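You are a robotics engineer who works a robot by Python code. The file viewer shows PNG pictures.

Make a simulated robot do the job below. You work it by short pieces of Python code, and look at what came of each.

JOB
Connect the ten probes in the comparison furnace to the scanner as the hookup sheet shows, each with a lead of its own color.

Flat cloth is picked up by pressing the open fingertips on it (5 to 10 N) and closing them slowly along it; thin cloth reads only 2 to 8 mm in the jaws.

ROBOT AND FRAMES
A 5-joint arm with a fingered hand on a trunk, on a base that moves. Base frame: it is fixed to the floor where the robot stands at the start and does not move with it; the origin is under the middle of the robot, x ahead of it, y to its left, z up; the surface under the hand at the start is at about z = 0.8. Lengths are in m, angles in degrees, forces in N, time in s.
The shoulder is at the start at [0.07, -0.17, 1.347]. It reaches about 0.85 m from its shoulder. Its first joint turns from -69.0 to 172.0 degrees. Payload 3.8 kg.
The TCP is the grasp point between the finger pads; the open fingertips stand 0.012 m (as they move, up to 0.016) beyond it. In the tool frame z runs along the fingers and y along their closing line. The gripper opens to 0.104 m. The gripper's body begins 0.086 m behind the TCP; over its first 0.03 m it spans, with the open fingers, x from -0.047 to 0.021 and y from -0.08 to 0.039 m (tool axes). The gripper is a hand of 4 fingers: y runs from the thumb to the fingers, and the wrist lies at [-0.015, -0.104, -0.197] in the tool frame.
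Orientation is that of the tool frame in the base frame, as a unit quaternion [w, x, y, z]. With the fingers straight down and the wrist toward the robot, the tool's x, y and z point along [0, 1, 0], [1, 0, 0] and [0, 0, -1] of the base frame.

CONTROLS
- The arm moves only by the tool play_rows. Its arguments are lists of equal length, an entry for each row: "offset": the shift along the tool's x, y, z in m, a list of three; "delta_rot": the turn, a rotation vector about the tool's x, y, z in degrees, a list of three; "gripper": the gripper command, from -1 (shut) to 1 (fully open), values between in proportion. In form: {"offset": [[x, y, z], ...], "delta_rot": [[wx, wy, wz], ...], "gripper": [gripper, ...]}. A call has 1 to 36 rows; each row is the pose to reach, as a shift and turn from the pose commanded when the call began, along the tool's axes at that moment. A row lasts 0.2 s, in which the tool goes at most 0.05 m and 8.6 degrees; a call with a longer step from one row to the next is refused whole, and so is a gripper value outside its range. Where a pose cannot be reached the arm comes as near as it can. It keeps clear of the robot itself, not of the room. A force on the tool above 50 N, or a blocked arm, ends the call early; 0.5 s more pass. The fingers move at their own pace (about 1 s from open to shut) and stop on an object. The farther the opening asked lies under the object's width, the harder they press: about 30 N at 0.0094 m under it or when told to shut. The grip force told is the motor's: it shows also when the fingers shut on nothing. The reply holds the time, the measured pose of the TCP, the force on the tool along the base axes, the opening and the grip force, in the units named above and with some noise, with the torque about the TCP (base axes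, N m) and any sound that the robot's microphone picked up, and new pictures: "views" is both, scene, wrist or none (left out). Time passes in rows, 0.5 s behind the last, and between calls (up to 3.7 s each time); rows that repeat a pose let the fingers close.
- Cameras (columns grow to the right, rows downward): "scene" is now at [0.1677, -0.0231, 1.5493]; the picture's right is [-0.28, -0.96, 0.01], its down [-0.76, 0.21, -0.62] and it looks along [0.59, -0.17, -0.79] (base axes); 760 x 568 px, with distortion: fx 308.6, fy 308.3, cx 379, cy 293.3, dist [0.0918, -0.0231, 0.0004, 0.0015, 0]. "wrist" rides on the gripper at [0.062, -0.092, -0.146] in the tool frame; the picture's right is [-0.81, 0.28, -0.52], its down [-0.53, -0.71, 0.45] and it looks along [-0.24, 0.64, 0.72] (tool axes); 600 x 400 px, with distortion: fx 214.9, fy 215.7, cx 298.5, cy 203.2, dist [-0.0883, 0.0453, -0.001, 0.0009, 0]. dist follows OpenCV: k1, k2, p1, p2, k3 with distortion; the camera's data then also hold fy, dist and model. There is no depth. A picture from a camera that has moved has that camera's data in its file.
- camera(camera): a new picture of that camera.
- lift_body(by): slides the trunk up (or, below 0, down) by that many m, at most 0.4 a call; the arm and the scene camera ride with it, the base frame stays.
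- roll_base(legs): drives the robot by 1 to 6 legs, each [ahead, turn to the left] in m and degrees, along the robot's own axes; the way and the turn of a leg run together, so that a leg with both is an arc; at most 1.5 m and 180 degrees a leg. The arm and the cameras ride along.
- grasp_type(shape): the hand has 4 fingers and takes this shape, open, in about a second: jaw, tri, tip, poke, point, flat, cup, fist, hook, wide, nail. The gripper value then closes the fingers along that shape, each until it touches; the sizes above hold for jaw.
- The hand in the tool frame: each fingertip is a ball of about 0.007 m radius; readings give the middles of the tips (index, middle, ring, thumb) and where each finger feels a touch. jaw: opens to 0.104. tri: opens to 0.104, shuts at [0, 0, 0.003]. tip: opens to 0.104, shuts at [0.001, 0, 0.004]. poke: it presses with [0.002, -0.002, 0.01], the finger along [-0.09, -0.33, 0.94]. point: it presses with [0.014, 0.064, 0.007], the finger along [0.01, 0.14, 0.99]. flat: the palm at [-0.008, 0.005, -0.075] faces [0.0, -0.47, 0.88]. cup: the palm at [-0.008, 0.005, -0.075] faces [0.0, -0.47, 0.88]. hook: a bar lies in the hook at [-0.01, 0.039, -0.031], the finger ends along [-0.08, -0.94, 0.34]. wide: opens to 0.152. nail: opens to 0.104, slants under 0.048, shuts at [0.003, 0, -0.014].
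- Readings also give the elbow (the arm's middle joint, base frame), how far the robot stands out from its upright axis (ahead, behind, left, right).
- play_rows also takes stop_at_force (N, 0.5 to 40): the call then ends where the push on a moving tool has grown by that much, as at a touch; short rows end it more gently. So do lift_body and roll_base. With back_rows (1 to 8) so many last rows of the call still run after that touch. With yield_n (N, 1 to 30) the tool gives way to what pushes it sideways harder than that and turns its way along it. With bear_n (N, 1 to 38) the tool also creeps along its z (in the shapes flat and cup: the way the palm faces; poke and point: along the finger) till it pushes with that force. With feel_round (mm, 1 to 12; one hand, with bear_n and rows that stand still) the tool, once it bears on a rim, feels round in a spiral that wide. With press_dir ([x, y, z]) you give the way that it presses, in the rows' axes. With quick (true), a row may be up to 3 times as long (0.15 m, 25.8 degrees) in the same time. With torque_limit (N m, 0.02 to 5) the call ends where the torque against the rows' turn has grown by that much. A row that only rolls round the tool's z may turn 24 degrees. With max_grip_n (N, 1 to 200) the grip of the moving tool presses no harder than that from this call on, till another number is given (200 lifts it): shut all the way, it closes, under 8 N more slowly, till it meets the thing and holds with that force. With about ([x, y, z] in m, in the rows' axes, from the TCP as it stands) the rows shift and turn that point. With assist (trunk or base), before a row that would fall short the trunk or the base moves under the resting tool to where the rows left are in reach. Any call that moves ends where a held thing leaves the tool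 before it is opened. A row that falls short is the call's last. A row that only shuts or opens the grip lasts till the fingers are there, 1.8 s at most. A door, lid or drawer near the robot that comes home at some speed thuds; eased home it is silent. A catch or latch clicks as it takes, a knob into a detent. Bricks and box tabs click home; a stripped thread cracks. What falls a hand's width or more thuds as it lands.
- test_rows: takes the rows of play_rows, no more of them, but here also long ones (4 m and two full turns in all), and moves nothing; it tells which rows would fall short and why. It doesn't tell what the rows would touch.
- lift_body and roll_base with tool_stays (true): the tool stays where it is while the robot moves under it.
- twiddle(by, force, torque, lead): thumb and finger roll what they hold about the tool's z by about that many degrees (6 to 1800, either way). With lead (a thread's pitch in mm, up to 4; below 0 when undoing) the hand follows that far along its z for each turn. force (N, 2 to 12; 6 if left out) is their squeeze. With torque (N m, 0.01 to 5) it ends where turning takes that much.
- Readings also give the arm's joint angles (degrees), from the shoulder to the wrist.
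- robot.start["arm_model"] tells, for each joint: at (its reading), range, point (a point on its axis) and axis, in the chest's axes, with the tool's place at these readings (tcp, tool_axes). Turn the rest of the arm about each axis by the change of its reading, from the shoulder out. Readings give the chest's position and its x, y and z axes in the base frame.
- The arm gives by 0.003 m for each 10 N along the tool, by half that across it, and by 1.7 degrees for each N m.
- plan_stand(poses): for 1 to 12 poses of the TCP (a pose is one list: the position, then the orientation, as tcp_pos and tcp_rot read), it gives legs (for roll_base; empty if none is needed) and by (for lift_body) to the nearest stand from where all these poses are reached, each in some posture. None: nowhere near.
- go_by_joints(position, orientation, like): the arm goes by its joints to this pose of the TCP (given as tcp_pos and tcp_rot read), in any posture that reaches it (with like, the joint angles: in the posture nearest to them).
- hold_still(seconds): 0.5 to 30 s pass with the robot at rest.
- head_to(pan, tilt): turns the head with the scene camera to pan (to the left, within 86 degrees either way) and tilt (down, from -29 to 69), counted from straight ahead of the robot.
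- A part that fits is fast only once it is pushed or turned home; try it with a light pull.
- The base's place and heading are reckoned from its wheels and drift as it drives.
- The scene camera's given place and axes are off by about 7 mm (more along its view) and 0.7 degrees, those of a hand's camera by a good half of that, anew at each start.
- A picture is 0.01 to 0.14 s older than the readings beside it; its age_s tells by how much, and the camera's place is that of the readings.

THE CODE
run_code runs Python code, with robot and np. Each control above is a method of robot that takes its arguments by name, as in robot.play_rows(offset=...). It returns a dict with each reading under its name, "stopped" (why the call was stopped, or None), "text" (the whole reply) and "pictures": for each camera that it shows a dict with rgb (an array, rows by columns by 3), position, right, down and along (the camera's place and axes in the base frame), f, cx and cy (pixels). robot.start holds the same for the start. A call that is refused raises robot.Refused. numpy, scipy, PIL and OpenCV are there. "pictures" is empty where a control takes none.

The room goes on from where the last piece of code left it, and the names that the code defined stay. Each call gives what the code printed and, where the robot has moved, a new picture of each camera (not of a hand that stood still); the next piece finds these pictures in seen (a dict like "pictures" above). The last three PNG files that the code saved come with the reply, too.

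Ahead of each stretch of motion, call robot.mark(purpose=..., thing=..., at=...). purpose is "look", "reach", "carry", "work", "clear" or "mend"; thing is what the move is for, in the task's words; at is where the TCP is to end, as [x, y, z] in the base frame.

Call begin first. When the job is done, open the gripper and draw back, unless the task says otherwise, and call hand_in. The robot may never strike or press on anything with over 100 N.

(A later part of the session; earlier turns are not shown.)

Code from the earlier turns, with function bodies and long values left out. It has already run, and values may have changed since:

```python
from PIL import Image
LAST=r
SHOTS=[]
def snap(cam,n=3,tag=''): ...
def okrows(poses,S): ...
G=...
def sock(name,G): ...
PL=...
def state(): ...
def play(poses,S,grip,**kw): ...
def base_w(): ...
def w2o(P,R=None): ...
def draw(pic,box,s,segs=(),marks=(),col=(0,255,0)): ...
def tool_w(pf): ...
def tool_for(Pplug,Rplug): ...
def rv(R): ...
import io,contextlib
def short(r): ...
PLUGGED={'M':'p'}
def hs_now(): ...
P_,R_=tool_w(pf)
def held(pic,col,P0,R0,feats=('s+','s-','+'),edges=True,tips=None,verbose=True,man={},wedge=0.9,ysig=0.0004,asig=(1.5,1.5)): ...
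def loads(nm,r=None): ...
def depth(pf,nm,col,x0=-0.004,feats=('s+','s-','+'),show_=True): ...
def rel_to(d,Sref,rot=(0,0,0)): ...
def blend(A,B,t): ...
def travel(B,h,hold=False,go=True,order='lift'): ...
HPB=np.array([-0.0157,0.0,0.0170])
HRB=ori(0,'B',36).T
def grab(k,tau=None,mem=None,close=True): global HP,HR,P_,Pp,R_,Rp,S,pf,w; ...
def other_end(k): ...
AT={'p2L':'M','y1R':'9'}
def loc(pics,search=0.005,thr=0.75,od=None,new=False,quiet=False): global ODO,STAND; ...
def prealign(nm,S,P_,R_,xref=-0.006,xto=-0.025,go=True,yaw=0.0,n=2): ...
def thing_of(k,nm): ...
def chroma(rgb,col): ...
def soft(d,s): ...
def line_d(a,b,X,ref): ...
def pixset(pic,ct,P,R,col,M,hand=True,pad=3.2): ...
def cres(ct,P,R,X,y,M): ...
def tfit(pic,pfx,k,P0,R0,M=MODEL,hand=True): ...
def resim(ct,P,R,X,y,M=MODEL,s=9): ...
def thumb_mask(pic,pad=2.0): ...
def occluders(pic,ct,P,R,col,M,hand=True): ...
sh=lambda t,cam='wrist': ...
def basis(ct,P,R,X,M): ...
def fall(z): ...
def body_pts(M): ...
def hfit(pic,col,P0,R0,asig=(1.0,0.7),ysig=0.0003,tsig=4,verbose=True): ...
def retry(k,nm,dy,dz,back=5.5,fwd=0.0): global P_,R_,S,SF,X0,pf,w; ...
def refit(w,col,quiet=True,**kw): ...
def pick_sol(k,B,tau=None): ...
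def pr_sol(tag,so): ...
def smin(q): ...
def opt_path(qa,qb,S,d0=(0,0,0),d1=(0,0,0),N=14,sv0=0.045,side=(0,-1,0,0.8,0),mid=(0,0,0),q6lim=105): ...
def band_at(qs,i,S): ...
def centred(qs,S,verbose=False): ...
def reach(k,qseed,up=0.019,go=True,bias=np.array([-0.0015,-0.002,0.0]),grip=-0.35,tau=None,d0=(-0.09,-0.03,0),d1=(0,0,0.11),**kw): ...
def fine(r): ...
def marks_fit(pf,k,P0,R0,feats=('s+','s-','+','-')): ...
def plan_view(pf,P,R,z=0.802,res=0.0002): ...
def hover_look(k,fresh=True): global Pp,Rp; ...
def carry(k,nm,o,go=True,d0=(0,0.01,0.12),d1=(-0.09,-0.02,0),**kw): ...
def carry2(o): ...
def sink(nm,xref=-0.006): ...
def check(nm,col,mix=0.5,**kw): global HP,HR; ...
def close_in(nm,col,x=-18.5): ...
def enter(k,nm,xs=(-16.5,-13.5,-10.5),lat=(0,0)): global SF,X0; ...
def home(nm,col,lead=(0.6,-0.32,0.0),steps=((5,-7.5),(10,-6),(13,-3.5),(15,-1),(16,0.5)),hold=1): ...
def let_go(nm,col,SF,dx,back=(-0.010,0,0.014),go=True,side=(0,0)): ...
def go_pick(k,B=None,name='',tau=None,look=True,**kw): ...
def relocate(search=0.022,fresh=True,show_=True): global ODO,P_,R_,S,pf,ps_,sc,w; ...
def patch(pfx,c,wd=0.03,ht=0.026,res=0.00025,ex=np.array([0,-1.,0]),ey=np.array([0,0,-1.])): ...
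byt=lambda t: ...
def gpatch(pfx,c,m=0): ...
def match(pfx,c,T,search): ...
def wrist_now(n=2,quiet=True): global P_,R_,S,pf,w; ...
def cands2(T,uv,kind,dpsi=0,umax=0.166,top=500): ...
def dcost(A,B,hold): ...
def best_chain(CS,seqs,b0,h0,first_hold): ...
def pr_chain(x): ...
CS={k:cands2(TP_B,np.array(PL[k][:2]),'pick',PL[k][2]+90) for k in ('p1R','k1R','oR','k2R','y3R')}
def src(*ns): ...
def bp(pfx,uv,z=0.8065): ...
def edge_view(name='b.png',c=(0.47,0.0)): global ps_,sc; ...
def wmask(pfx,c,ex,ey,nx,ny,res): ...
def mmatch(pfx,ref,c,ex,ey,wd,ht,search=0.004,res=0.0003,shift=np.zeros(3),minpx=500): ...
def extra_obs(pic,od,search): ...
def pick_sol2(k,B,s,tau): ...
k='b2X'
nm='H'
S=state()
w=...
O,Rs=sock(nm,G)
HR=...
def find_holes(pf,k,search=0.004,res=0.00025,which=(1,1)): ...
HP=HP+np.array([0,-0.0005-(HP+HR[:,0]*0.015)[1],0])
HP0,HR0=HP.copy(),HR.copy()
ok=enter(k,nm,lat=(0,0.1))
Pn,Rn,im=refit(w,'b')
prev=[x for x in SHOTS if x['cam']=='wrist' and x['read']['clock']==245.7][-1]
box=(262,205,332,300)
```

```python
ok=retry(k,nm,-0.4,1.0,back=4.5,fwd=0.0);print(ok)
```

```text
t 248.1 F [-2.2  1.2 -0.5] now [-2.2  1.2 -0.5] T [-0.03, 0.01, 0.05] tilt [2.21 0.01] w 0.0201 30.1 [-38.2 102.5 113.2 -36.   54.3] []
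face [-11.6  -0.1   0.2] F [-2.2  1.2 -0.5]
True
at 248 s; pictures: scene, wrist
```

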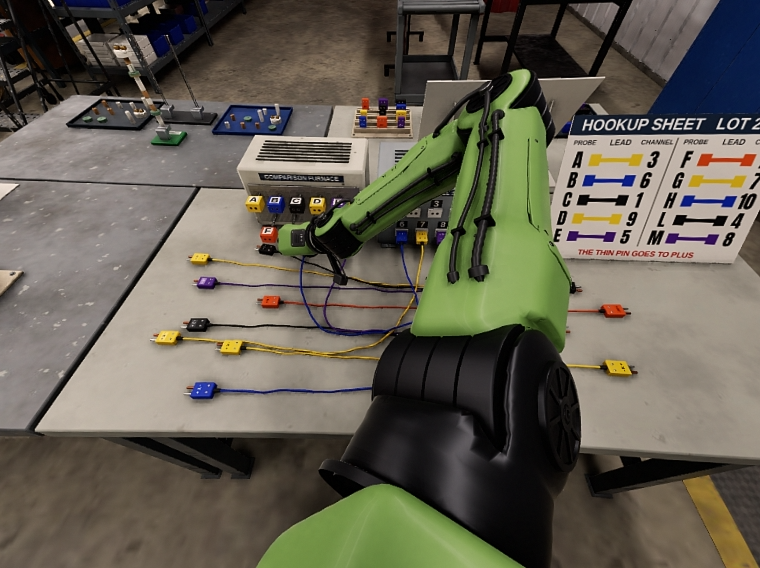

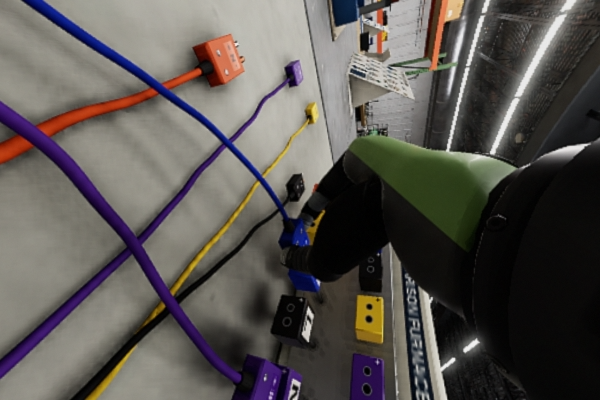

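```python
wrist_now(3,False)
Pn,Rn,im=refit(w,'b');print('tips',LAST['fingertips'])
print('face',((P_+R_@Pn-O)*1e3).round(1),'pin tips',((P_+R_@(Pn+Rn[:,0]*0.015)-O)*1e3).round(1),'deg',np.degrees(rv(R_@Rn@Rs.T)).round(1));loads(nm)
prev2=[x for x in SHOTS if x['cam']=='wrist' and x['read']['clock']==246.8][-1]
box=(272,212,322,282)
Image.fromarray(np.hstack([draw(prev,box,10),draw(prev2,box,10),draw(w,box,10)])).save('a.png')
for x in (prev,prev2,w):
    x_=dict(x,**x['pose']);print(((tool_w(x_)[0]-O)*1e3).round(1),depth(x_,nm,'b',show_=False).round(1))
```

```text
loc ['C,D,E,L,'] rms 0.09 pe [[0.1, -0.5, 1.3, 0.1, -0.0, -0.0]] base [ 0.135 -0.063 64.095]
fits (pin tip in tool; tau): [([-23.2, -0.8, 27.4], 43.2), ([-23.9, -0.9, 26.5], 40.9), ([-23.1, -2.8, 28.4], 42.8)]
tips [[0.0, 0.0164, 0.0028], [-0.0075, -0.0015, -0.0588], [-0.0243, -0.0045, -0.066], [-0.0001, -0.0172, 0.0013]]
face [-12.6  -0.9  -0.1] pin tips [ 2.4 -1.3 -0.2] deg [ 1.7  0.4 -1.4]
force [-2.2  1.2 -0.5] moment at the pins [-0.037 -0.026  0.004]
depth: face at -3.0 mm side [-0.3 -0.4] deg [-3.9  2.   1.2] rms 0.35
[-39.9   0.2   4.6] [-3.  -0.3 -0.4 -3.9  2.   1.2]
depth: face at -12.4 mm side [0. 0.] deg [ 1.4 -1.9 -0.6] rms 0.08
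[-34.1   0.2   4.3] [-12.4   0.    0.    1.4  -1.9  -0.6]
depth: face at -12.0 mm side [0.  0.2] deg [ 1.5 -0.4  0.2] rms 0.17
[-33.5  -0.3   4.8] [-12.    0.    0.2   1.5  -0.4   0.2]
at 248 s; pictures: scene, wrist, a.png
```

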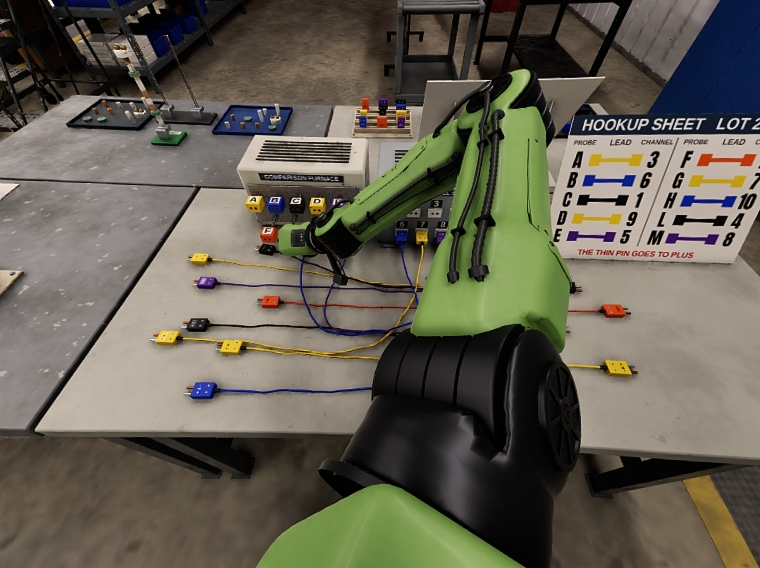

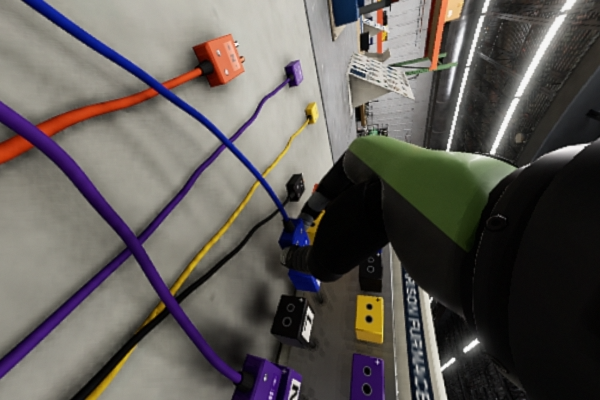

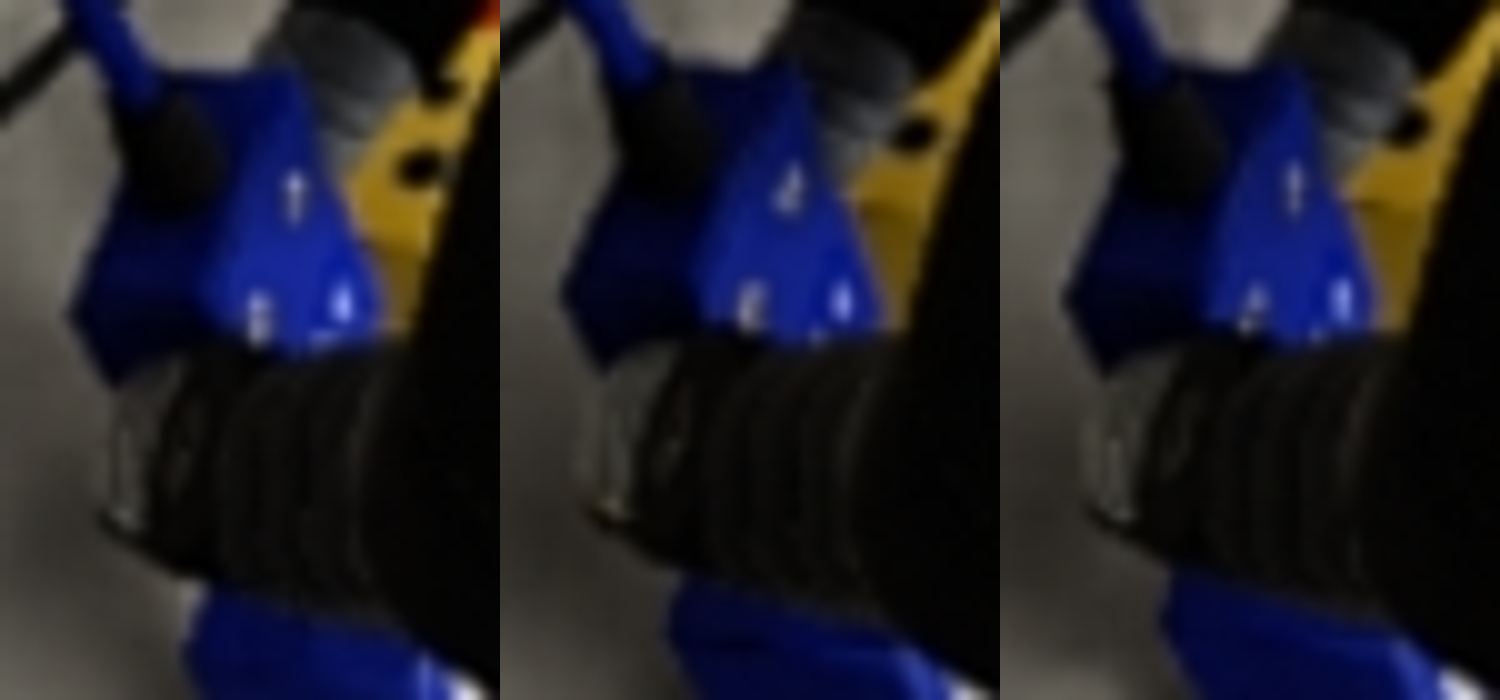

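```python
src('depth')
def depth2(x,nm,col):
    x_=dict(x,**x['pose']);O,Rs=sock(nm,G);Pt,Rt=tool_w(x_)
    with contextlib.redirect_stdout(io.StringIO()):
        Pa,Ra,_=held(x,col,HPB if nm!='H' else HP,HRB if nm!='H' else HR,asig=(0.7,0.5));Pb,Rb_,_=held(x,col,Pa,Ra,edges=False,asig=(0.7,0.5));Pc,Rc,_=hfit(x,col,Pa,Ra)
    print(x['id'],nm,'F',np.round(x['read']['wrist_force'],1),[((Pt+Rt@(P+R[:,0]*0.015)-O)*1e3).round(1).tolist() for P,R in ((Pa,Ra),(Pb,Rb_),(Pc,Rc))])
for i,n_,c_ in ((67,'7','y'),(68,'7','y'),(70,'7','y'),(79,'8','p'),(80,'8','p'),(95,'6','b'),(96,'6','b'),(118,'10','b'),(119,'10','b')): depth2(SHOTS[i],n_,c_)
for x in (prev,prev2,w): depth2(x,'H','b')
```

```text
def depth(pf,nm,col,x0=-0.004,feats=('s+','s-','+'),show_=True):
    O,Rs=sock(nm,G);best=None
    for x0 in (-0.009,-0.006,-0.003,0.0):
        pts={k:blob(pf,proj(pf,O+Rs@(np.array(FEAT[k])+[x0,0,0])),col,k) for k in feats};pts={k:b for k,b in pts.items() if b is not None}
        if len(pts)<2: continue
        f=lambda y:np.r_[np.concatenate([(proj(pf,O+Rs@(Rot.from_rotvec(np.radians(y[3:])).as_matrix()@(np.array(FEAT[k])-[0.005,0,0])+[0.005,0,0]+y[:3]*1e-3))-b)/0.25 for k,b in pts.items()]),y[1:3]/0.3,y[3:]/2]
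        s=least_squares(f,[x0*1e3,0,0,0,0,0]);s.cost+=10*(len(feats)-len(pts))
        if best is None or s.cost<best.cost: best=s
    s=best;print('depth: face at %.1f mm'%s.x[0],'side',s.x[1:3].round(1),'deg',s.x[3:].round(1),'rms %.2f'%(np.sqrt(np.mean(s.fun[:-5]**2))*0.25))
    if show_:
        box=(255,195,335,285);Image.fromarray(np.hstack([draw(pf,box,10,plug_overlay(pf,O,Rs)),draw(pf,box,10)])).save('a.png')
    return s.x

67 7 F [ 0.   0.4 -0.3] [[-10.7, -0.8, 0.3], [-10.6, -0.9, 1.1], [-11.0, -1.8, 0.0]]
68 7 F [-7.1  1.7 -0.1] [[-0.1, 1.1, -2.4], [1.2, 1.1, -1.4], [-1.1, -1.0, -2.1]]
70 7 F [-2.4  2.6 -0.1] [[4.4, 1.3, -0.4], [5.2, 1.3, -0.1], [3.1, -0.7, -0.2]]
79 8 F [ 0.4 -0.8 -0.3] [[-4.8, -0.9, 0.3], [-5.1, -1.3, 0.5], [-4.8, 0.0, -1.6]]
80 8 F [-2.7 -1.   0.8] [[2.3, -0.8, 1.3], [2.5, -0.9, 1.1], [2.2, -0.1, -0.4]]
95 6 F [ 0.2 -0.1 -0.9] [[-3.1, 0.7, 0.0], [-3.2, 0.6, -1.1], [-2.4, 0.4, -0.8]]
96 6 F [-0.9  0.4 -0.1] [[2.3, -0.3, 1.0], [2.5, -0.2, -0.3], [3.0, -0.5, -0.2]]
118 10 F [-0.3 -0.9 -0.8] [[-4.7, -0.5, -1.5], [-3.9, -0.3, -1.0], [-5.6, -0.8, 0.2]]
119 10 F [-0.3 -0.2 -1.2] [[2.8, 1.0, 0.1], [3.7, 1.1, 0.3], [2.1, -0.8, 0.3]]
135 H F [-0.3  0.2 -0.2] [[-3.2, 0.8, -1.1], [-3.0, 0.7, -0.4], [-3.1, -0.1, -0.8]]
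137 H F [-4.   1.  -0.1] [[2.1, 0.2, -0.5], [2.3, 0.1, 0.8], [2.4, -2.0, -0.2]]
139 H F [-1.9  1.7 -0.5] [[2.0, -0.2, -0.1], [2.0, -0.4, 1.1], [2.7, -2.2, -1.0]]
at 248 s; pictures: none, as the robot has not moved
```

```python
robot.mark(purpose='work',thing=thing_of(k,nm),at=w2o(tool_for(*sock(nm,G))[0]).tolist())
SF=dict(S);X0=-11.4
snapd=home(nm,'b',lead=(0.6,-0.30,-0.03));print('snap',snapd)
```

```text
t 249.5 F [-15.6   3.3   0. ] now [-15.6   3.3   0. ] T [-0.03, 0.08, 0.08] tilt [ 2.08 -0.03] w 0.0205 29.3 [-37.9 101.9 109.8 -32.   53.7] ['heard: snap']
tips [[0.8, 16.3, 3.9], [2.2, -16.7, 2.6]] in socket frame [[-17.8, 15.3, 1.9], [-18.8, -17.8, 0.8]]
depth: face at 0.7 mm side [-0.2 -0.2] deg [ 0.8 -0.5  0.7] rms 0.24
force [-15.6   3.3   0. ] moment at the pins [-0.064 -0.004 -0.016]
snap True
at 250 s; pictures: scene, wrist, a.png
```

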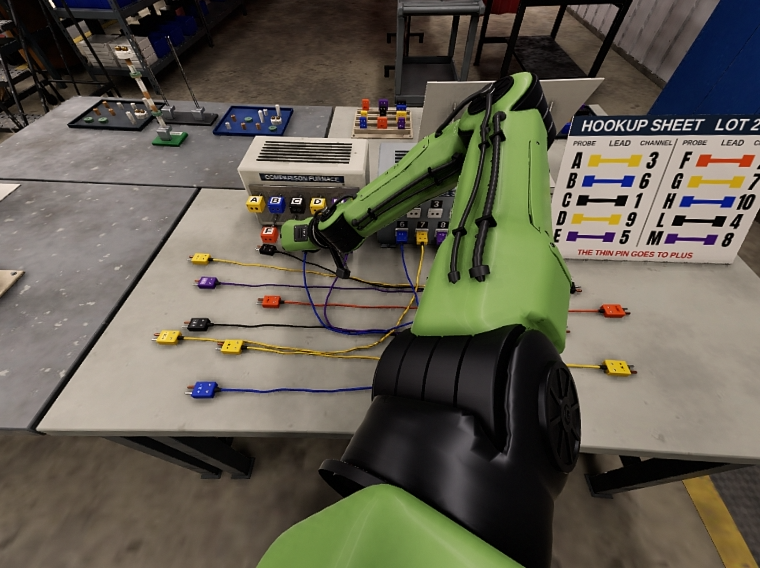

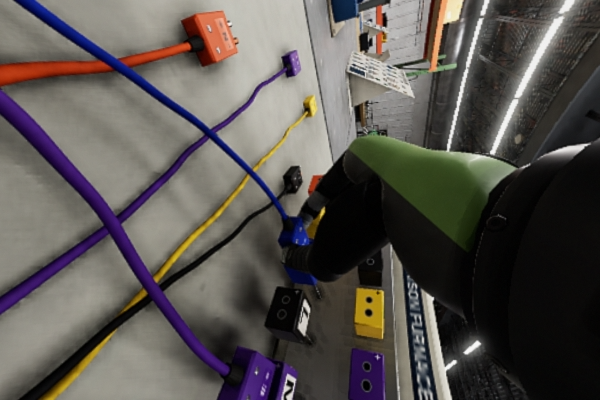

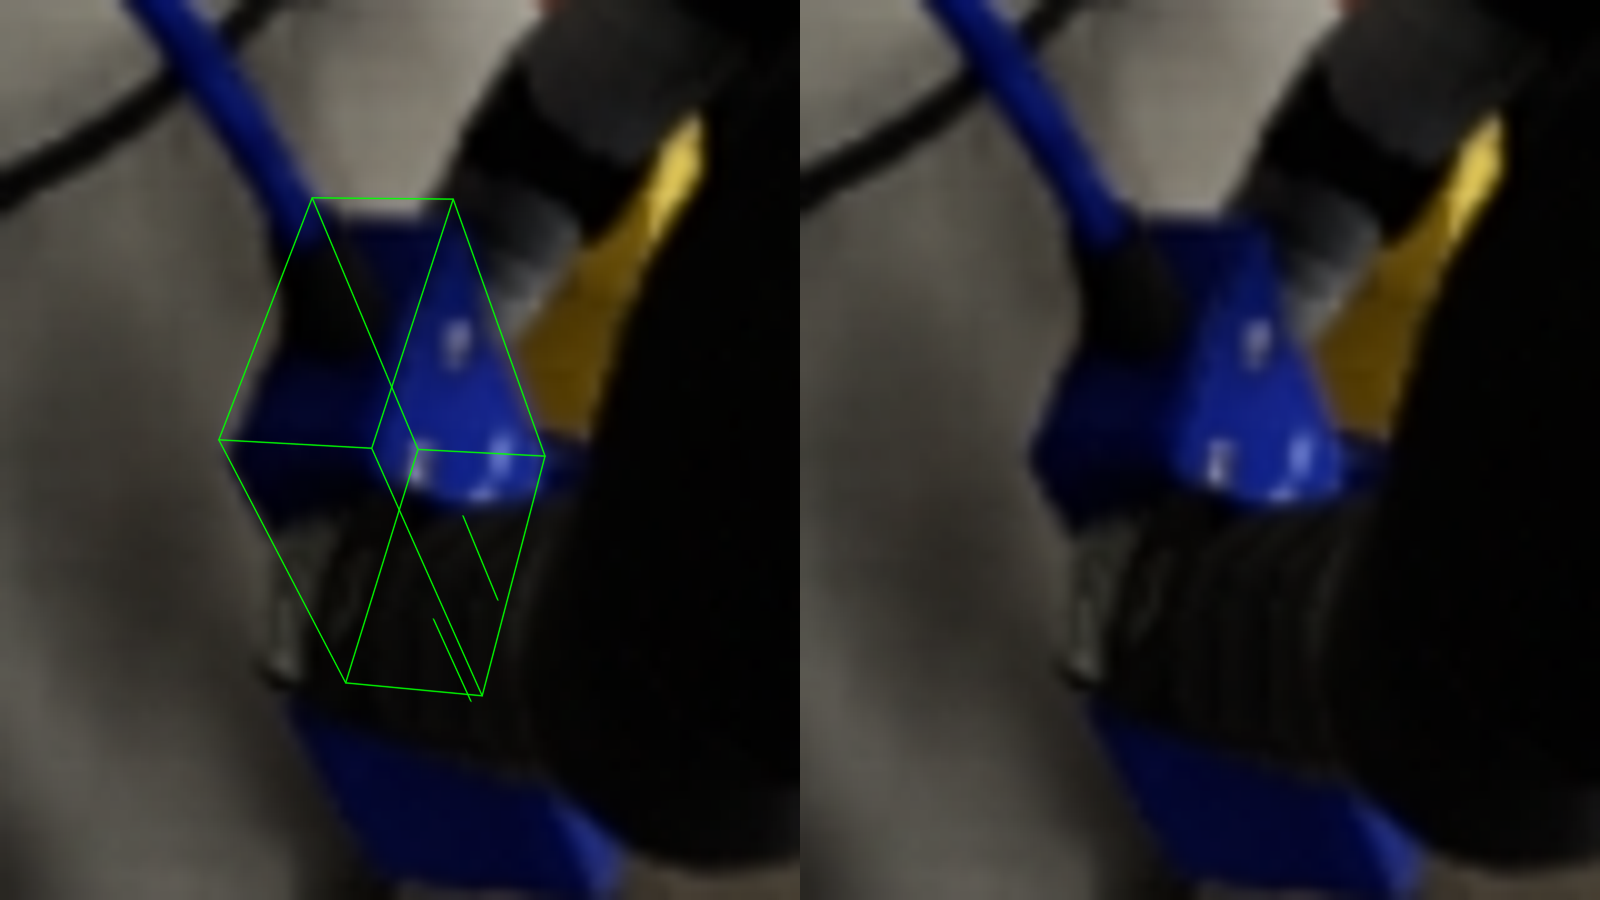

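```python
r=let_go(nm,'b',SF,0.012);AT['b2L']='H';AT['b2X']='H';HP,HR=HPB.copy(),HRB.copy()
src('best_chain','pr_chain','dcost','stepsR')
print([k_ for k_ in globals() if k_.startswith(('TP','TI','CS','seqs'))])
```

```text
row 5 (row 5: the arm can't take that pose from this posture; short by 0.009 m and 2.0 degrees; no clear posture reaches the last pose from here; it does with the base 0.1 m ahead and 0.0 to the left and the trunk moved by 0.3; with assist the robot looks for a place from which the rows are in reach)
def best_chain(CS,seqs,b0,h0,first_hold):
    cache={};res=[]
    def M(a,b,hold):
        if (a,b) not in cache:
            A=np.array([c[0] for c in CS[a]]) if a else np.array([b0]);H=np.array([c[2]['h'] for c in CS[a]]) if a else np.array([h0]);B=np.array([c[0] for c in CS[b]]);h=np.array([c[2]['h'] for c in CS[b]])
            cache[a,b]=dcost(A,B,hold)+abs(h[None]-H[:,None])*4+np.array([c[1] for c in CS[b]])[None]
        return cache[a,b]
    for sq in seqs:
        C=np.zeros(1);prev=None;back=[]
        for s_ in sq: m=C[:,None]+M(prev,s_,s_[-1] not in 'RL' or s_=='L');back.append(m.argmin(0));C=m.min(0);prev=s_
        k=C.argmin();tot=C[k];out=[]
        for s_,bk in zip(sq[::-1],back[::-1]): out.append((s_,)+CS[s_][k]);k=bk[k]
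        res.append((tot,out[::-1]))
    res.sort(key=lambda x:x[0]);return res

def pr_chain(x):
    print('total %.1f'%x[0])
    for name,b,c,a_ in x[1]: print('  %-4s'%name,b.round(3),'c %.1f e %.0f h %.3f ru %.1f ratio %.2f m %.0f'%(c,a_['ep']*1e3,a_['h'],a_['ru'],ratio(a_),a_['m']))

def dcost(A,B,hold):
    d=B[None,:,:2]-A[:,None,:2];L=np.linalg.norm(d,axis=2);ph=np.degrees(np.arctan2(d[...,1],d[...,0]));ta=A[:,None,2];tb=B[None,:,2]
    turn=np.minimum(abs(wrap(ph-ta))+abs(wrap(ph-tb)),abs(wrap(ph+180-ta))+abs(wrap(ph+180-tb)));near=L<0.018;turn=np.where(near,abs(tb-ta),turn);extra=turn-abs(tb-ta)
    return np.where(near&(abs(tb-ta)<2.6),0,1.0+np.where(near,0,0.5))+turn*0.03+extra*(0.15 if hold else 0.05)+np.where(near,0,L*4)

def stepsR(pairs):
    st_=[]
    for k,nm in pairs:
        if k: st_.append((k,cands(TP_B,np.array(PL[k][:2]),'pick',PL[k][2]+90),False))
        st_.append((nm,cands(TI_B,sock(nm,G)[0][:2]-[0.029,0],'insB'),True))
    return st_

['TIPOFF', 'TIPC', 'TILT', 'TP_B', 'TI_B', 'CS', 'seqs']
at 250 s; pictures: scene, wrist
```

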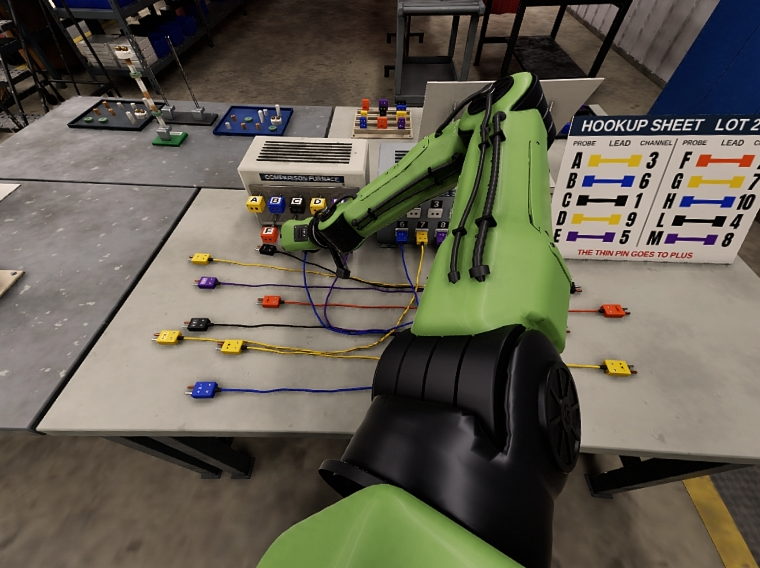

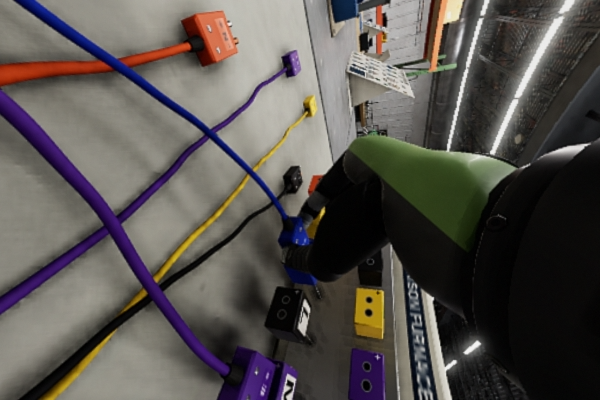

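```python
for back in ((-0.010,0,0.008),(-0.010,0,0.004),(-0.008,0,0.0)):
    S=state();now=(S['P'],S['R']);d=np.array([0.012,0,0]);rest=rel_to(d,SF);end=rel_to(d+back,SF)
    f=okrows([blend(now,rest,0.6),rest,rest,blend(rest,end,0.4),end],S);print(back,f)
    if not f: r=let_go(nm,'b',SF,0.012,back=back);break
print(PLUGGED,CS.keys())
```

```text
(-0.01, 0, 0.008) row 5 (row 5: the arm can't take that pose from this posture; short by 0.007 m and 1.0 degrees; the last pose is in reach with the trunk moved by -0.6 m; with assist the robot looks for a place from which the rows are in reach)
(-0.01, 0, 0.004) row 5 (row 5: the arm can't take that pose from this posture; short by 0.006 m and 1.0 degrees; the last pose is in reach with the trunk moved by -0.6 m; with assist the robot looks for a place from which the rows are in reach)
(-0.008, 0, 0.0) row 5 (row 5: the arm can't take that pose from this posture; short by 0.006 m and 0.0 degrees; the last pose is in reach with the trunk moved by -0.6 m; with assist the robot looks for a place from which the rows are in reach)
{'M': 'p', '9': 'y', '7': 'y', '8': 'p', '6': 'b', '10': 'b'} dict_keys(['p1R', 'k1R', 'oR', 'k2R', 'y3R', '10', '1', '2', '3', '4', '5'])
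at 250 s; pictures: scene, wrist
```

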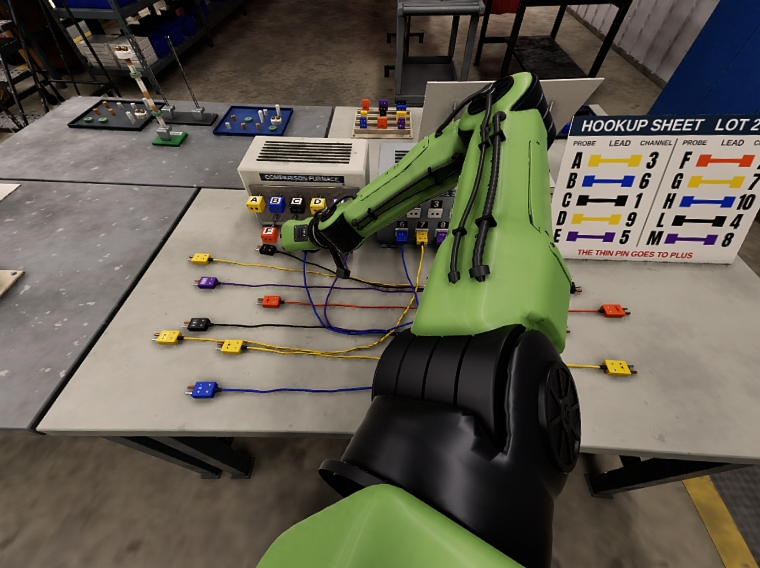

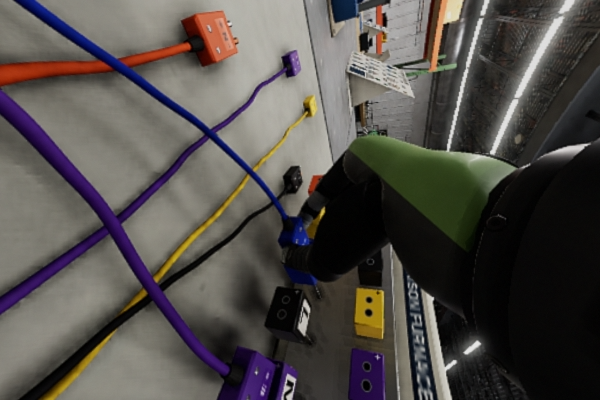

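```python
S=state();now=(S['P'],S['R']);rest=rel_to(np.array([0.012,0,0]),SF);ps=[blend(now,rest,0.6),rest,rest];f=okrows(ps,S);print(f)
if not f:
    robot.mark(purpose='clear',thing='plug in H',at=rest[0].tolist())
    r=play(ps,S,[-1,-1,-0.35]);short(r);PLUGGED['H']='b'
    wrist_now(2,False);print(((P_+np.array(LAST['fingertips'])[[0,3]]@R_.T-O)*1e3).round(1))
    import itertools
    seqs=[]
    for perm in itertools.permutations(['k1R','k2R','p1R','y3R','oR']):
        for sw in (0,1):
            m={'p1R':'5','y3R':'3','oR':'2','k1R':'4' if sw==0 else '1','k2R':'1' if sw==0 else '4'}
            seqs.append([x for k_ in perm for x in (k_,m[k_])])
    res=best_chain(CS,seqs,base_w(),hs_now(),False)
    for x in res[:4]: pr_chain(x)
```

```text
None
t 251.2 F [-0.2  0.9  0.9] now [-0.2  0.9  0.9] T [-0.05, 0.0, 0.02] tilt [2.25 0.01] w 0.0343 0.1 [-38.5 103.2 110.3 -33.   55. ] []
loc ['D,E,L,'] rms 0.07 pe [[-0.9, 0.7, 0.7, 0.0, -0.0, 0.0]] base [ 0.135 -0.063 64.125]
[[-17.3  22.1   1.9]
 [-16.6 -25.1   1.2]]
total 21.0
  y3R  [ 0.029 -0.421 75.601] c 0.0 e 19 h 1.314 ru 1.8 ratio 0.39 m 11
  3    [ 0.13  -0.297 50.   ] c 0.0 e 9 h 1.082 ru 1.7 ratio 0.25 m 18
  k1R  [ 0.131 -0.291 48.   ] c 0.2 e 18 h 1.205 ru 0.3 ratio 0.36 m 10
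  4    [ 0.13  -0.297 50.   ] c 1.6 e 7 h 1.128 ru 2.9 ratio 0.14 m 27
  oR   [ 0.129 -0.28  52.   ] c 0.0 e 11 h 1.286 ru 1.1 ratio 0.37 m 15
  2    [ 0.13  -0.272 50.   ] c 0.0 e 10 h 1.061 ru 1.5 ratio 0.32 m 12
  k2R  [ 0.134 -0.259 66.   ] c 0.8 e 20 h 1.266 ru 2.0 ratio 0.34 m 8
  1    [ 0.13  -0.272 65.   ] c 0.0 e 12 h 1.173 ru 1.6 ratio 0.17 m 22
  p1R  [ 0.135 -0.28  64.864] c 0.0 e 17 h 1.303 ru 1.0 ratio 0.40 m 18
  5    [ 0.105 -0.347 45.   ] c 1.0 e 10 h 1.045 ru 2.7 ratio 0.22 m 16
total 21.4
  y3R  [ 0.029 -0.471 80.601] c 0.0 e 19 h 1.328 ru 1.7 ratio 0.41 m 10
  3    [ 0.155 -0.322 50.   ] c 0.0 e 8 h 1.072 ru 1.1 ratio 0.32 m 12
  oR   [ 0.155 -0.329 52.   ] c 0.0 e 17 h 1.245 ru 1.3 ratio 0.33 m 14
  2    [ 0.155 -0.347 65.   ] c 0.0 e 11 h 1.161 ru 0.8 ratio 0.25 m 20
  k1R  [ 0.154 -0.342 63.   ] c 0.0 e 17 h 1.303 ru 1.0 ratio 0.40 m 18
  4    [ 0.155 -0.347 65.   ] c 0.6 e 12 h 1.258 ru 2.2 ratio 0.14 m 28
  k2R  [ 0.16  -0.333 86.   ] c 1.8 e 23 h 1.319 ru 2.2 ratio 0.40 m 9
  1    [ 0.155 -0.322 70.   ] c 0.0 e 12 h 1.184 ru 0.7 ratio 0.21 m 20
  p1R  [ 0.16  -0.33  69.864] c 0.0 e 17 h 1.297 ru 1.3 ratio 0.39 m 10
  5    [ 0.155 -0.347 45.   ] c 0.0 e 3 h 1.078 ru 2.0 ratio 0.20 m 19
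total 21.7
  y3R  [ 0.053 -0.37  75.601] c 0.0 e 20 h 1.306 ru 2.0 ratio 0.38 m 9
  3    [ 0.13  -0.272 50.   ] c 0.2 e 8 h 1.104 ru 2.2 ratio 0.19 m 25
  k1R  [ 0.132 -0.266 48.   ] c 0.0 e 16 h 1.236 ru 0.3 ratio 0.38 m 16
  1    [ 0.13  -0.272 65.   ] c 0.0 e 12 h 1.173 ru 1.6 ratio 0.17 m 22
  k2R  [ 0.134 -0.284 76.   ] c 0.0 e 20 h 1.306 ru 2.0 ratio 0.38 m 9
  4    [ 0.13  -0.297 45.   ] c 0.4 e 7 h 1.064 ru 2.4 ratio 0.21 m 18
  oR   [ 0.129 -0.305 47.   ] c 0.0 e 16 h 1.243 ru 0.8 ratio 0.35 m 18
  2    [ 0.13  -0.322 65.   ] c 0.0 e 12 h 1.173 ru 1.6 ratio 0.17 m 22
  p1R  [ 0.135 -0.305 64.864] c 0.0 e 17 h 1.284 ru 1.0 ratio 0.39 m 13
  5    [ 0.13  -0.322 45.   ] c 1.3 e 6 h 1.090 ru 3.0 ratio 0.16 m 24
total 21.7
  y3R  [ 0.054 -0.395 75.601] c 0.3 e 20 h 1.299 ru 2.1 ratio 0.38 m 10
  3    [ 0.155 -0.272 50.   ] c 0.0 e 4 h 1.115 ru 1.7 ratio 0.18 m 26
  k2R  [ 0.136 -0.384 86.   ] c 0.4 e 21 h 1.341 ru 1.9 ratio 0.42 m 11
  1    [ 0.155 -0.322 70.   ] c 0.0 e 12 h 1.184 ru 0.7 ratio 0.21 m 20
  p1R  [ 0.16  -0.33  69.864] c 0.0 e 17 h 1.297 ru 1.3 ratio 0.39 m 10
  5    [ 0.155 -0.347 60.   ] c 1.9 e 12 h 1.256 ru 2.9 ratio 0.12 m 28
  k1R  [ 0.154 -0.342 58.   ] c 0.0 e 17 h 1.256 ru 0.9 ratio 0.37 m 10
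  4    [ 0.155 -0.347 55.   ] c 0.0 e 5 h 1.145 ru 1.5 ratio 0.17 m 25
  oR   [ 0.155 -0.329 57.   ] c 0.0 e 15 h 1.272 ru 1.5 ratio 0.35 m 14
  2    [ 0.155 -0.322 55.   ] c 0.0 e 12 h 1.092 ru 0.9 ratio 0.39 m 12
at 251 s; pictures: scene, wrist
```

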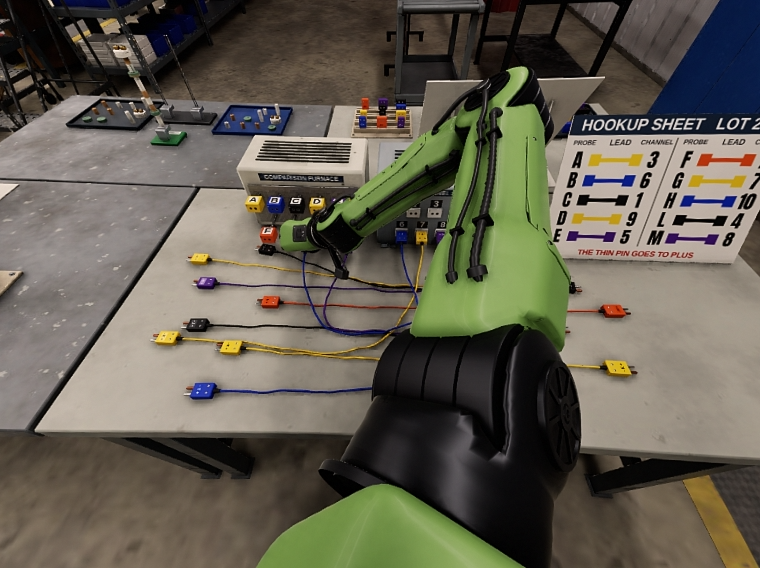

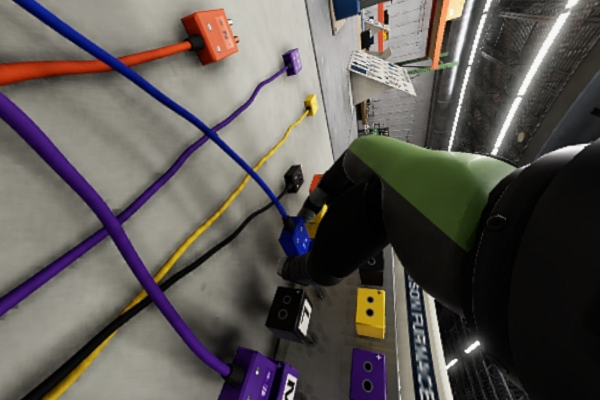

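```python
k='y3R';nm='3';B=np.array([0.032,-0.421,75.6]);a_=min(pick_sol(k,B),key=lambda a:a['ep']);pr_sol('pick',[a_])
robot.mark(purpose='reach',thing='yellow lead for channel 3',at=w2o(np.array([*PL[k][:2],0.812])).tolist())
travel(B,a_['h']);relocate()
a_=min(pick_sol(k,base_w()),key=lambda a:a['ep']);pr_sol('pick',[a_])
r=reach(k,a_['q'],go=False,d0=(0,0,0))
```

```text
pick e 20 h 1.313 ru 1.8 ratio 0.39 m 11 [ -45.   48.  116. -104.   88.]
dh 0.156 legs [[0.0, 8.294], [-0.372, 3.182]] base u max 0.135 leg clear 0.231
[('plugH', 1, 0, 0), ('lower', 8, 3, 0), ('plugM', 32, 5, 0)] [('furnace', 91, 3, 0), ('upper', 94, 3, 0), ('scanner', 128, 4, 0)] hand ends [ 0.669 -0.067  1.005]
t 253.5 F [ 0.6 -0.6 -0.1] now [ 0.6 -0.6 -0.1] T [-0.04, 0.01, -0.01] tilt [2.26 0.02] w 0.0343 0.2 [-38.5 103.3 111.5 -33.3  55.1] []
drove [[0.0, 8.294], [-0.372, 3.182]] None tilt [2.24 0.07] F [ 0.  -0.2  0.4]
loc ['5,A,D,G,**', '1,2,D,G,****'] rms 0.07 pe [[-0.3, -1.1, 0.3, -0.1, -0.0, -0.1], [0.3, 1.1, 0.8, 0.1, -0.1, 0.0]] base [ 0.031 -0.429 75.165]
tool [ 0.6682 -0.077   1.0046] model-seen [-4.9 -2.2 -4.9] hs 1.314 base off wheels [ 0.002 -0.003  0.598]
pick e 20 h 1.308 ru 1.8 ratio 0.38 m 9 [ -43.   48.  117. -106.   86.]
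pick q [ -44.   48.  116. -104.   87.] turn err [-0.5  1.2 -0. ] e 18
min sv 0.038
[-37.  96. 105. -28.  51.] [ 0.684 -0.083  0.994] psi 11 pitch 5 roll 3 e 6 ratio 0.10
[-36.  92. 108. -36.  51.] [ 0.68  -0.104  0.986] psi 5 pitch 5 roll 4 e 4 ratio 0.12
[-35.  87. 112. -44.  50.] [ 0.675 -0.127  0.978] psi -2 pitch 5 roll 5 e 3 ratio 0.16
[-35.  83. 114. -51.  50.] [ 0.665 -0.149  0.965] psi -8 pitch 4 roll 5 e 3 ratio 0.25
[-34.  79. 117. -59.  50.] [ 0.656 -0.168  0.955] psi -16 pitch 1 roll 6 e 9 ratio 0.45
[-34.  75. 119. -67.  50.] [ 0.655 -0.201  0.952] psi -21 pitch 3 roll 3 e 11 ratio 0.59
[-35.  72. 121. -75.  51.] [ 0.648 -0.24   0.946] psi -28 pitch 4 roll 1 e 14 ratio 0.48
[-36.  69. 123. -82.  52.] [ 0.638 -0.279  0.939] psi -35 pitch 6 roll -1 e 17 ratio 0.40
[-38.  67. 124. -89.  54.] [ 0.626 -0.319  0.932] psi -42 pitch 7 roll -3 e 18 ratio 0.36
[-40.  65. 125. -95.  57.] [ 0.614 -0.357  0.925] psi -48 pitch 9 roll -4 e 19 ratio 0.35
[ -42.   62.  125. -100.   60.] [ 0.601 -0.394  0.916] psi -54 pitch 11 roll -5 e 19 ratio 0.34
[ -44.   60.  124. -103.   64.] [ 0.587 -0.428  0.903] psi -61 pitch 11 roll -5 e 19 ratio 0.34
[ -44.   56.  121. -104.   68.] [ 0.575 -0.455  0.887] psi -69 pitch 11 roll -4 e 19 ratio 0.35
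[ -44.   53.  118. -104.   73.] [ 0.566 -0.472  0.868] psi -76 pitch 9 roll -3 e 19 ratio 0.37
[ -43.   50.  115. -104.   78.] [ 0.559 -0.482  0.849] psi -83 pitch 7 roll -1 e 18 ratio 0.38
[ -41.   48.  112. -103.   81.] [ 0.555 -0.484  0.835] psi -87 pitch 5 roll 0 e 18 ratio 0.39
[ -40.   47.  111. -103.   82.] [ 0.553 -0.485  0.828] psi -89 pitch 4 roll 1 e 18 ratio 0.40
path rows 17 offset [6, 4, 3, 3, 9, 11, 14, 17, 18, 19, 19, 19, 19, 19, 18, 18, 18] min ratio 0.10 centres [0.0, 0.0, 0.8, 0.4, -0.0, 0.4] clear [('table', 20, 0, 16), ('scanner', 208, 3, 0), ('plug9', 209, 0, 6)] 
NOT RUN
at 257 s; pictures: scene, wrist, b.png
```

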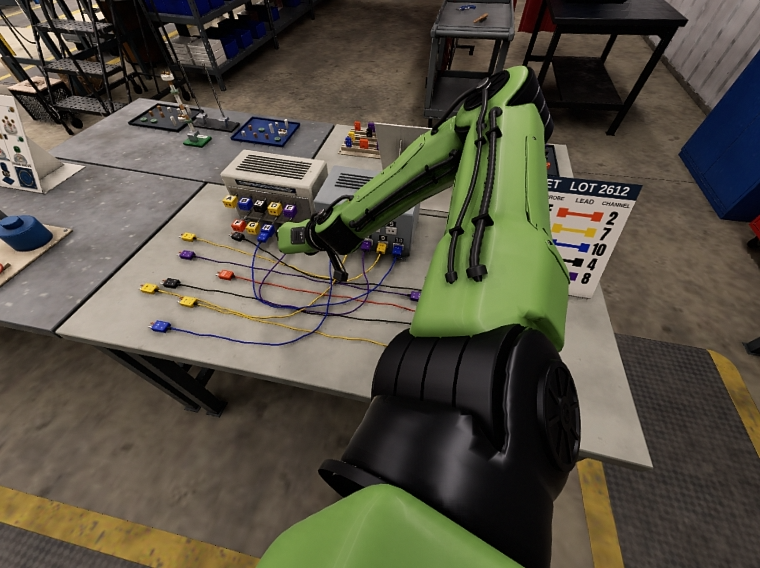

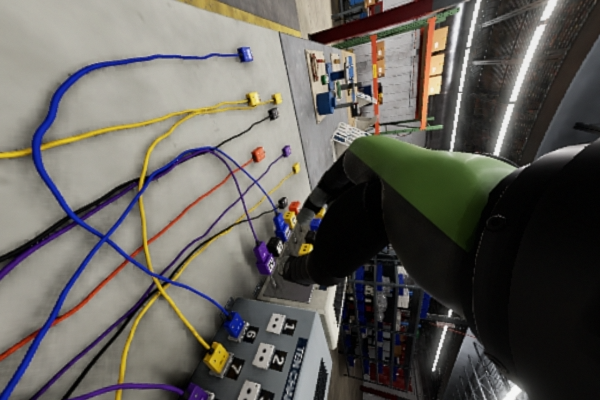

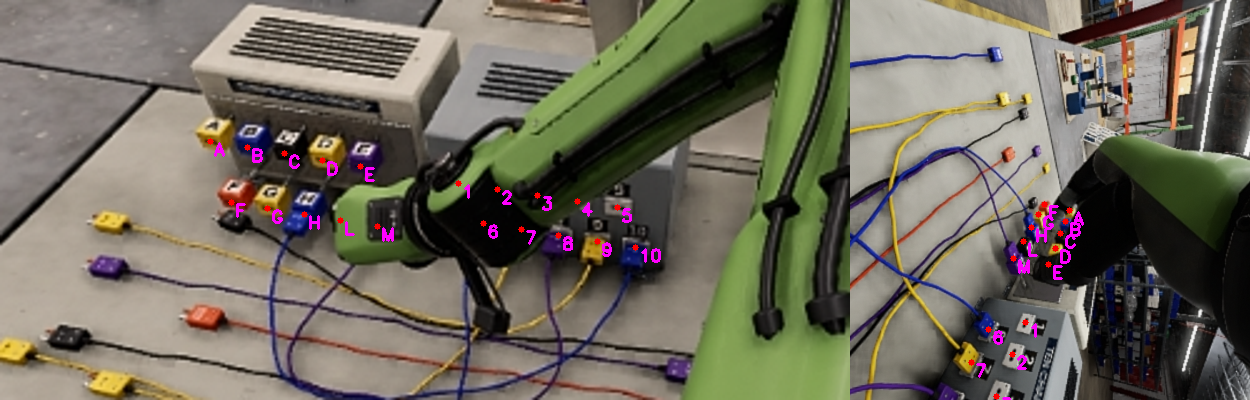

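```python
r=reach(k,a_['q'],go=True,d0=(0,0,0))
if fine(r): hover_look(k)
```

```text
pick q [ -44.   48.  116. -104.   87.] turn err [-0.5  1.2 -0. ] e 18
min sv 0.038
path rows 17 offset [6, 4, 3, 3, 9, 11, 14, 17, 18, 19, 19, 19, 19, 19, 18, 18, 18] min ratio 0.10 centres [0.0, 0.0, 0.8, 0.4, -0.0, 0.4] clear [('table', 20, 0, 16), ('scanner', 208, 3, 0), ('plug9', 209, 0, 6)] 
t 260.4 F [-0.7 -0.5  0.4] now [-0.7 -0.5  0.4] T [0.01, 0.0, 0.02] tilt [2.24 0.  ] w 0.0343 0.0 [ -42.8   48.7  119.1 -110.3   84.9] []
loc [''] rms 0.07 pe  base [ 0.031 -0.429 75.119]
model-seen [ 2.3 -2.3 -2.3]
y3R centre [ 0.5579 -0.4649] psi -90.8 moved [3.5 0.2] sd [0.3 0.3] 0.7 rms 0.23
render fit [ 0.5572 -0.4639] -91.0
marks ['s+', 's-', '+', '-'] moved [0.3 0.  1.7] rms 0.26 centre [ 0.557  -0.4639] psi -89.3
tip centre in plug frame [-18.6  -5.3  25. ]
at 260 s; pictures: scene, wrist, a.png
```

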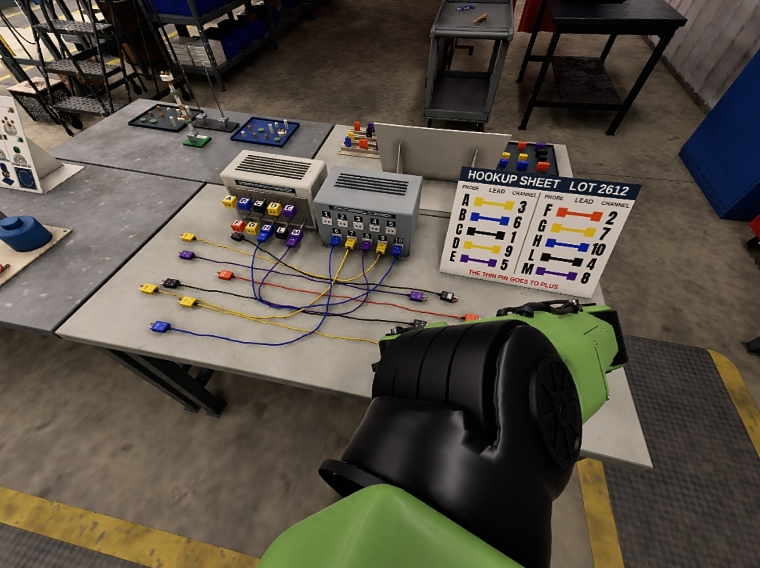

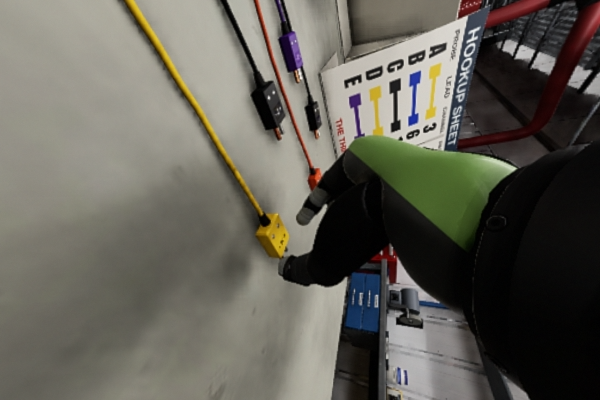

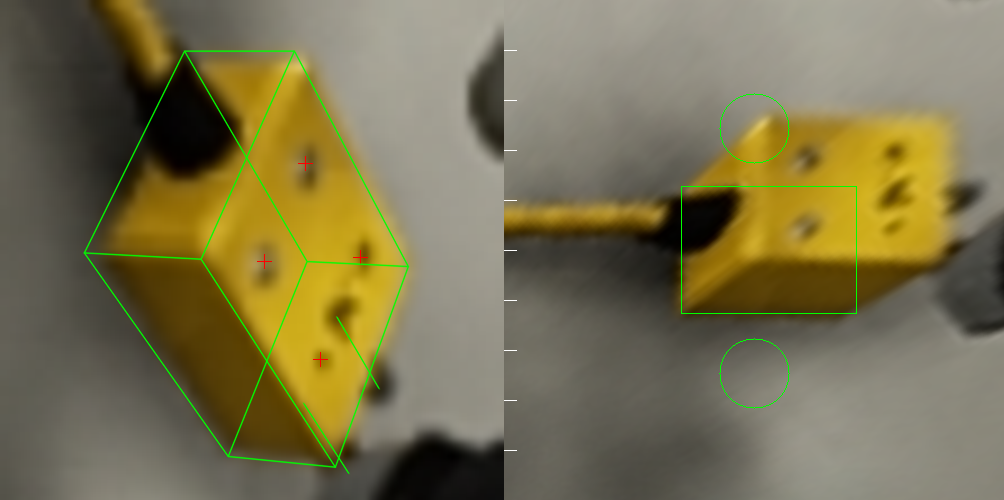

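```python
r=grab(k)
```

```text
turn err [-0.3  0.8 -0. ] offset 19 
t 261.2 F [0.  0.  3.1] now [0.  0.  3.1] T [-0.05, -0.02, -0.04] tilt [2.23 0.  ] w 0.0343 0.0 [ -42.    47.3  114.7 -104.7   85.5] []
tip centre in plug frame [-20.6  -0.6   0.7] hand turn [-0.5 -2.1 -0.3] [[0.0034, 0.0262, 0.012], None, None, None]
NOT CLOSED
at 261 s; pictures: scene, wrist
```

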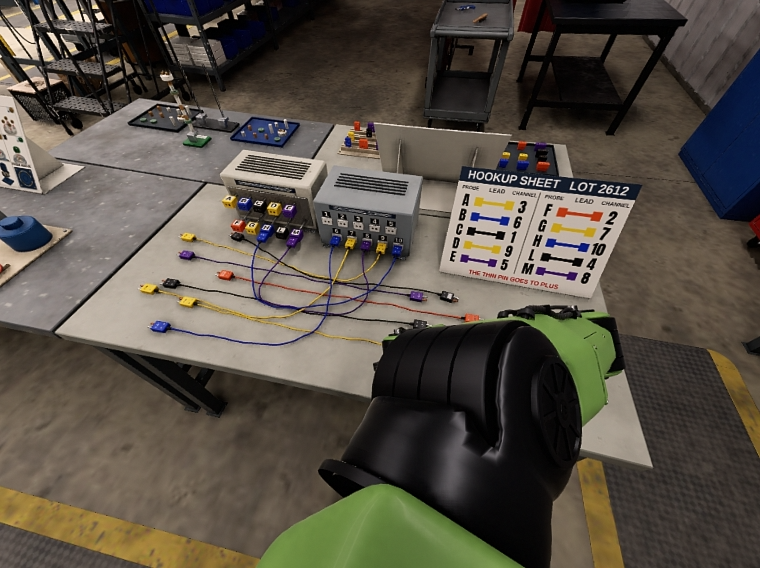

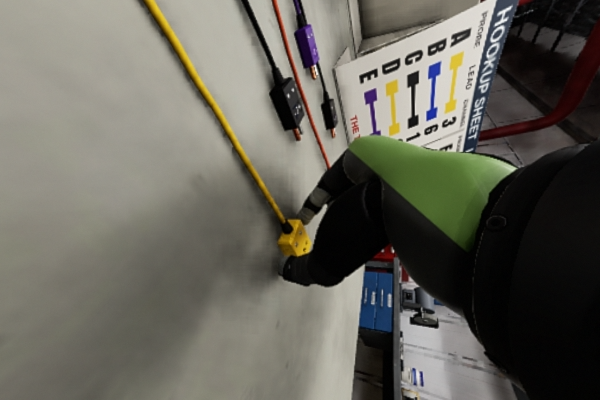

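```python
def shut_up(k,dz,d=(0,0)):
    global S,w,HP,HR
    S=state();up=rel_to(np.array([d[0],d[1],dz]),S);ps=[up,up];f=okrows(ps,S)
    if f: print(f);return
    r=play(ps,S,[-0.38,-1]);short(r);print(r['fingertips'],r.get('touch'))
    S=state();w=snap('wrist',2);P,R,im=held(w,k[0],HP,HR,asig=(1,0.7));Image.fromarray(im).save('a.png');HP,HR=P,R;return r
r=shut_up(k,0.0024)
```

```text
t 262.4 F [-0.8  0.  -0.4] now [-0.8  0.  -0.4] T [-0.04, 0.0, -0.01] tilt [ 2.21 -0.01] w 0.0225 30.0 [ -42.3   47.7  115.2 -105.    85.6] []
[[0.002, 0.0173, 0.0026], [-0.0089, -0.0035, -0.0534], [-0.0248, -0.006, -0.0609], [-0.0032, -0.0153, 0.0022]] [[0.0018, 0.0121, 0.0025], None, None, [-0.0032, -0.0117, 0.0024]]
held: pinch in plug [-27.5   0.5   3.7] tau 10.7 yaw 0.0 roll 0.3 res {'s+': [2.8, 1.4], 's-': [-1.4, -0.3], '+': [-3.5, -0.2]} pin tip [-41.6   0.5  14. ]
at 263 s; pictures: scene, wrist, a.png
```

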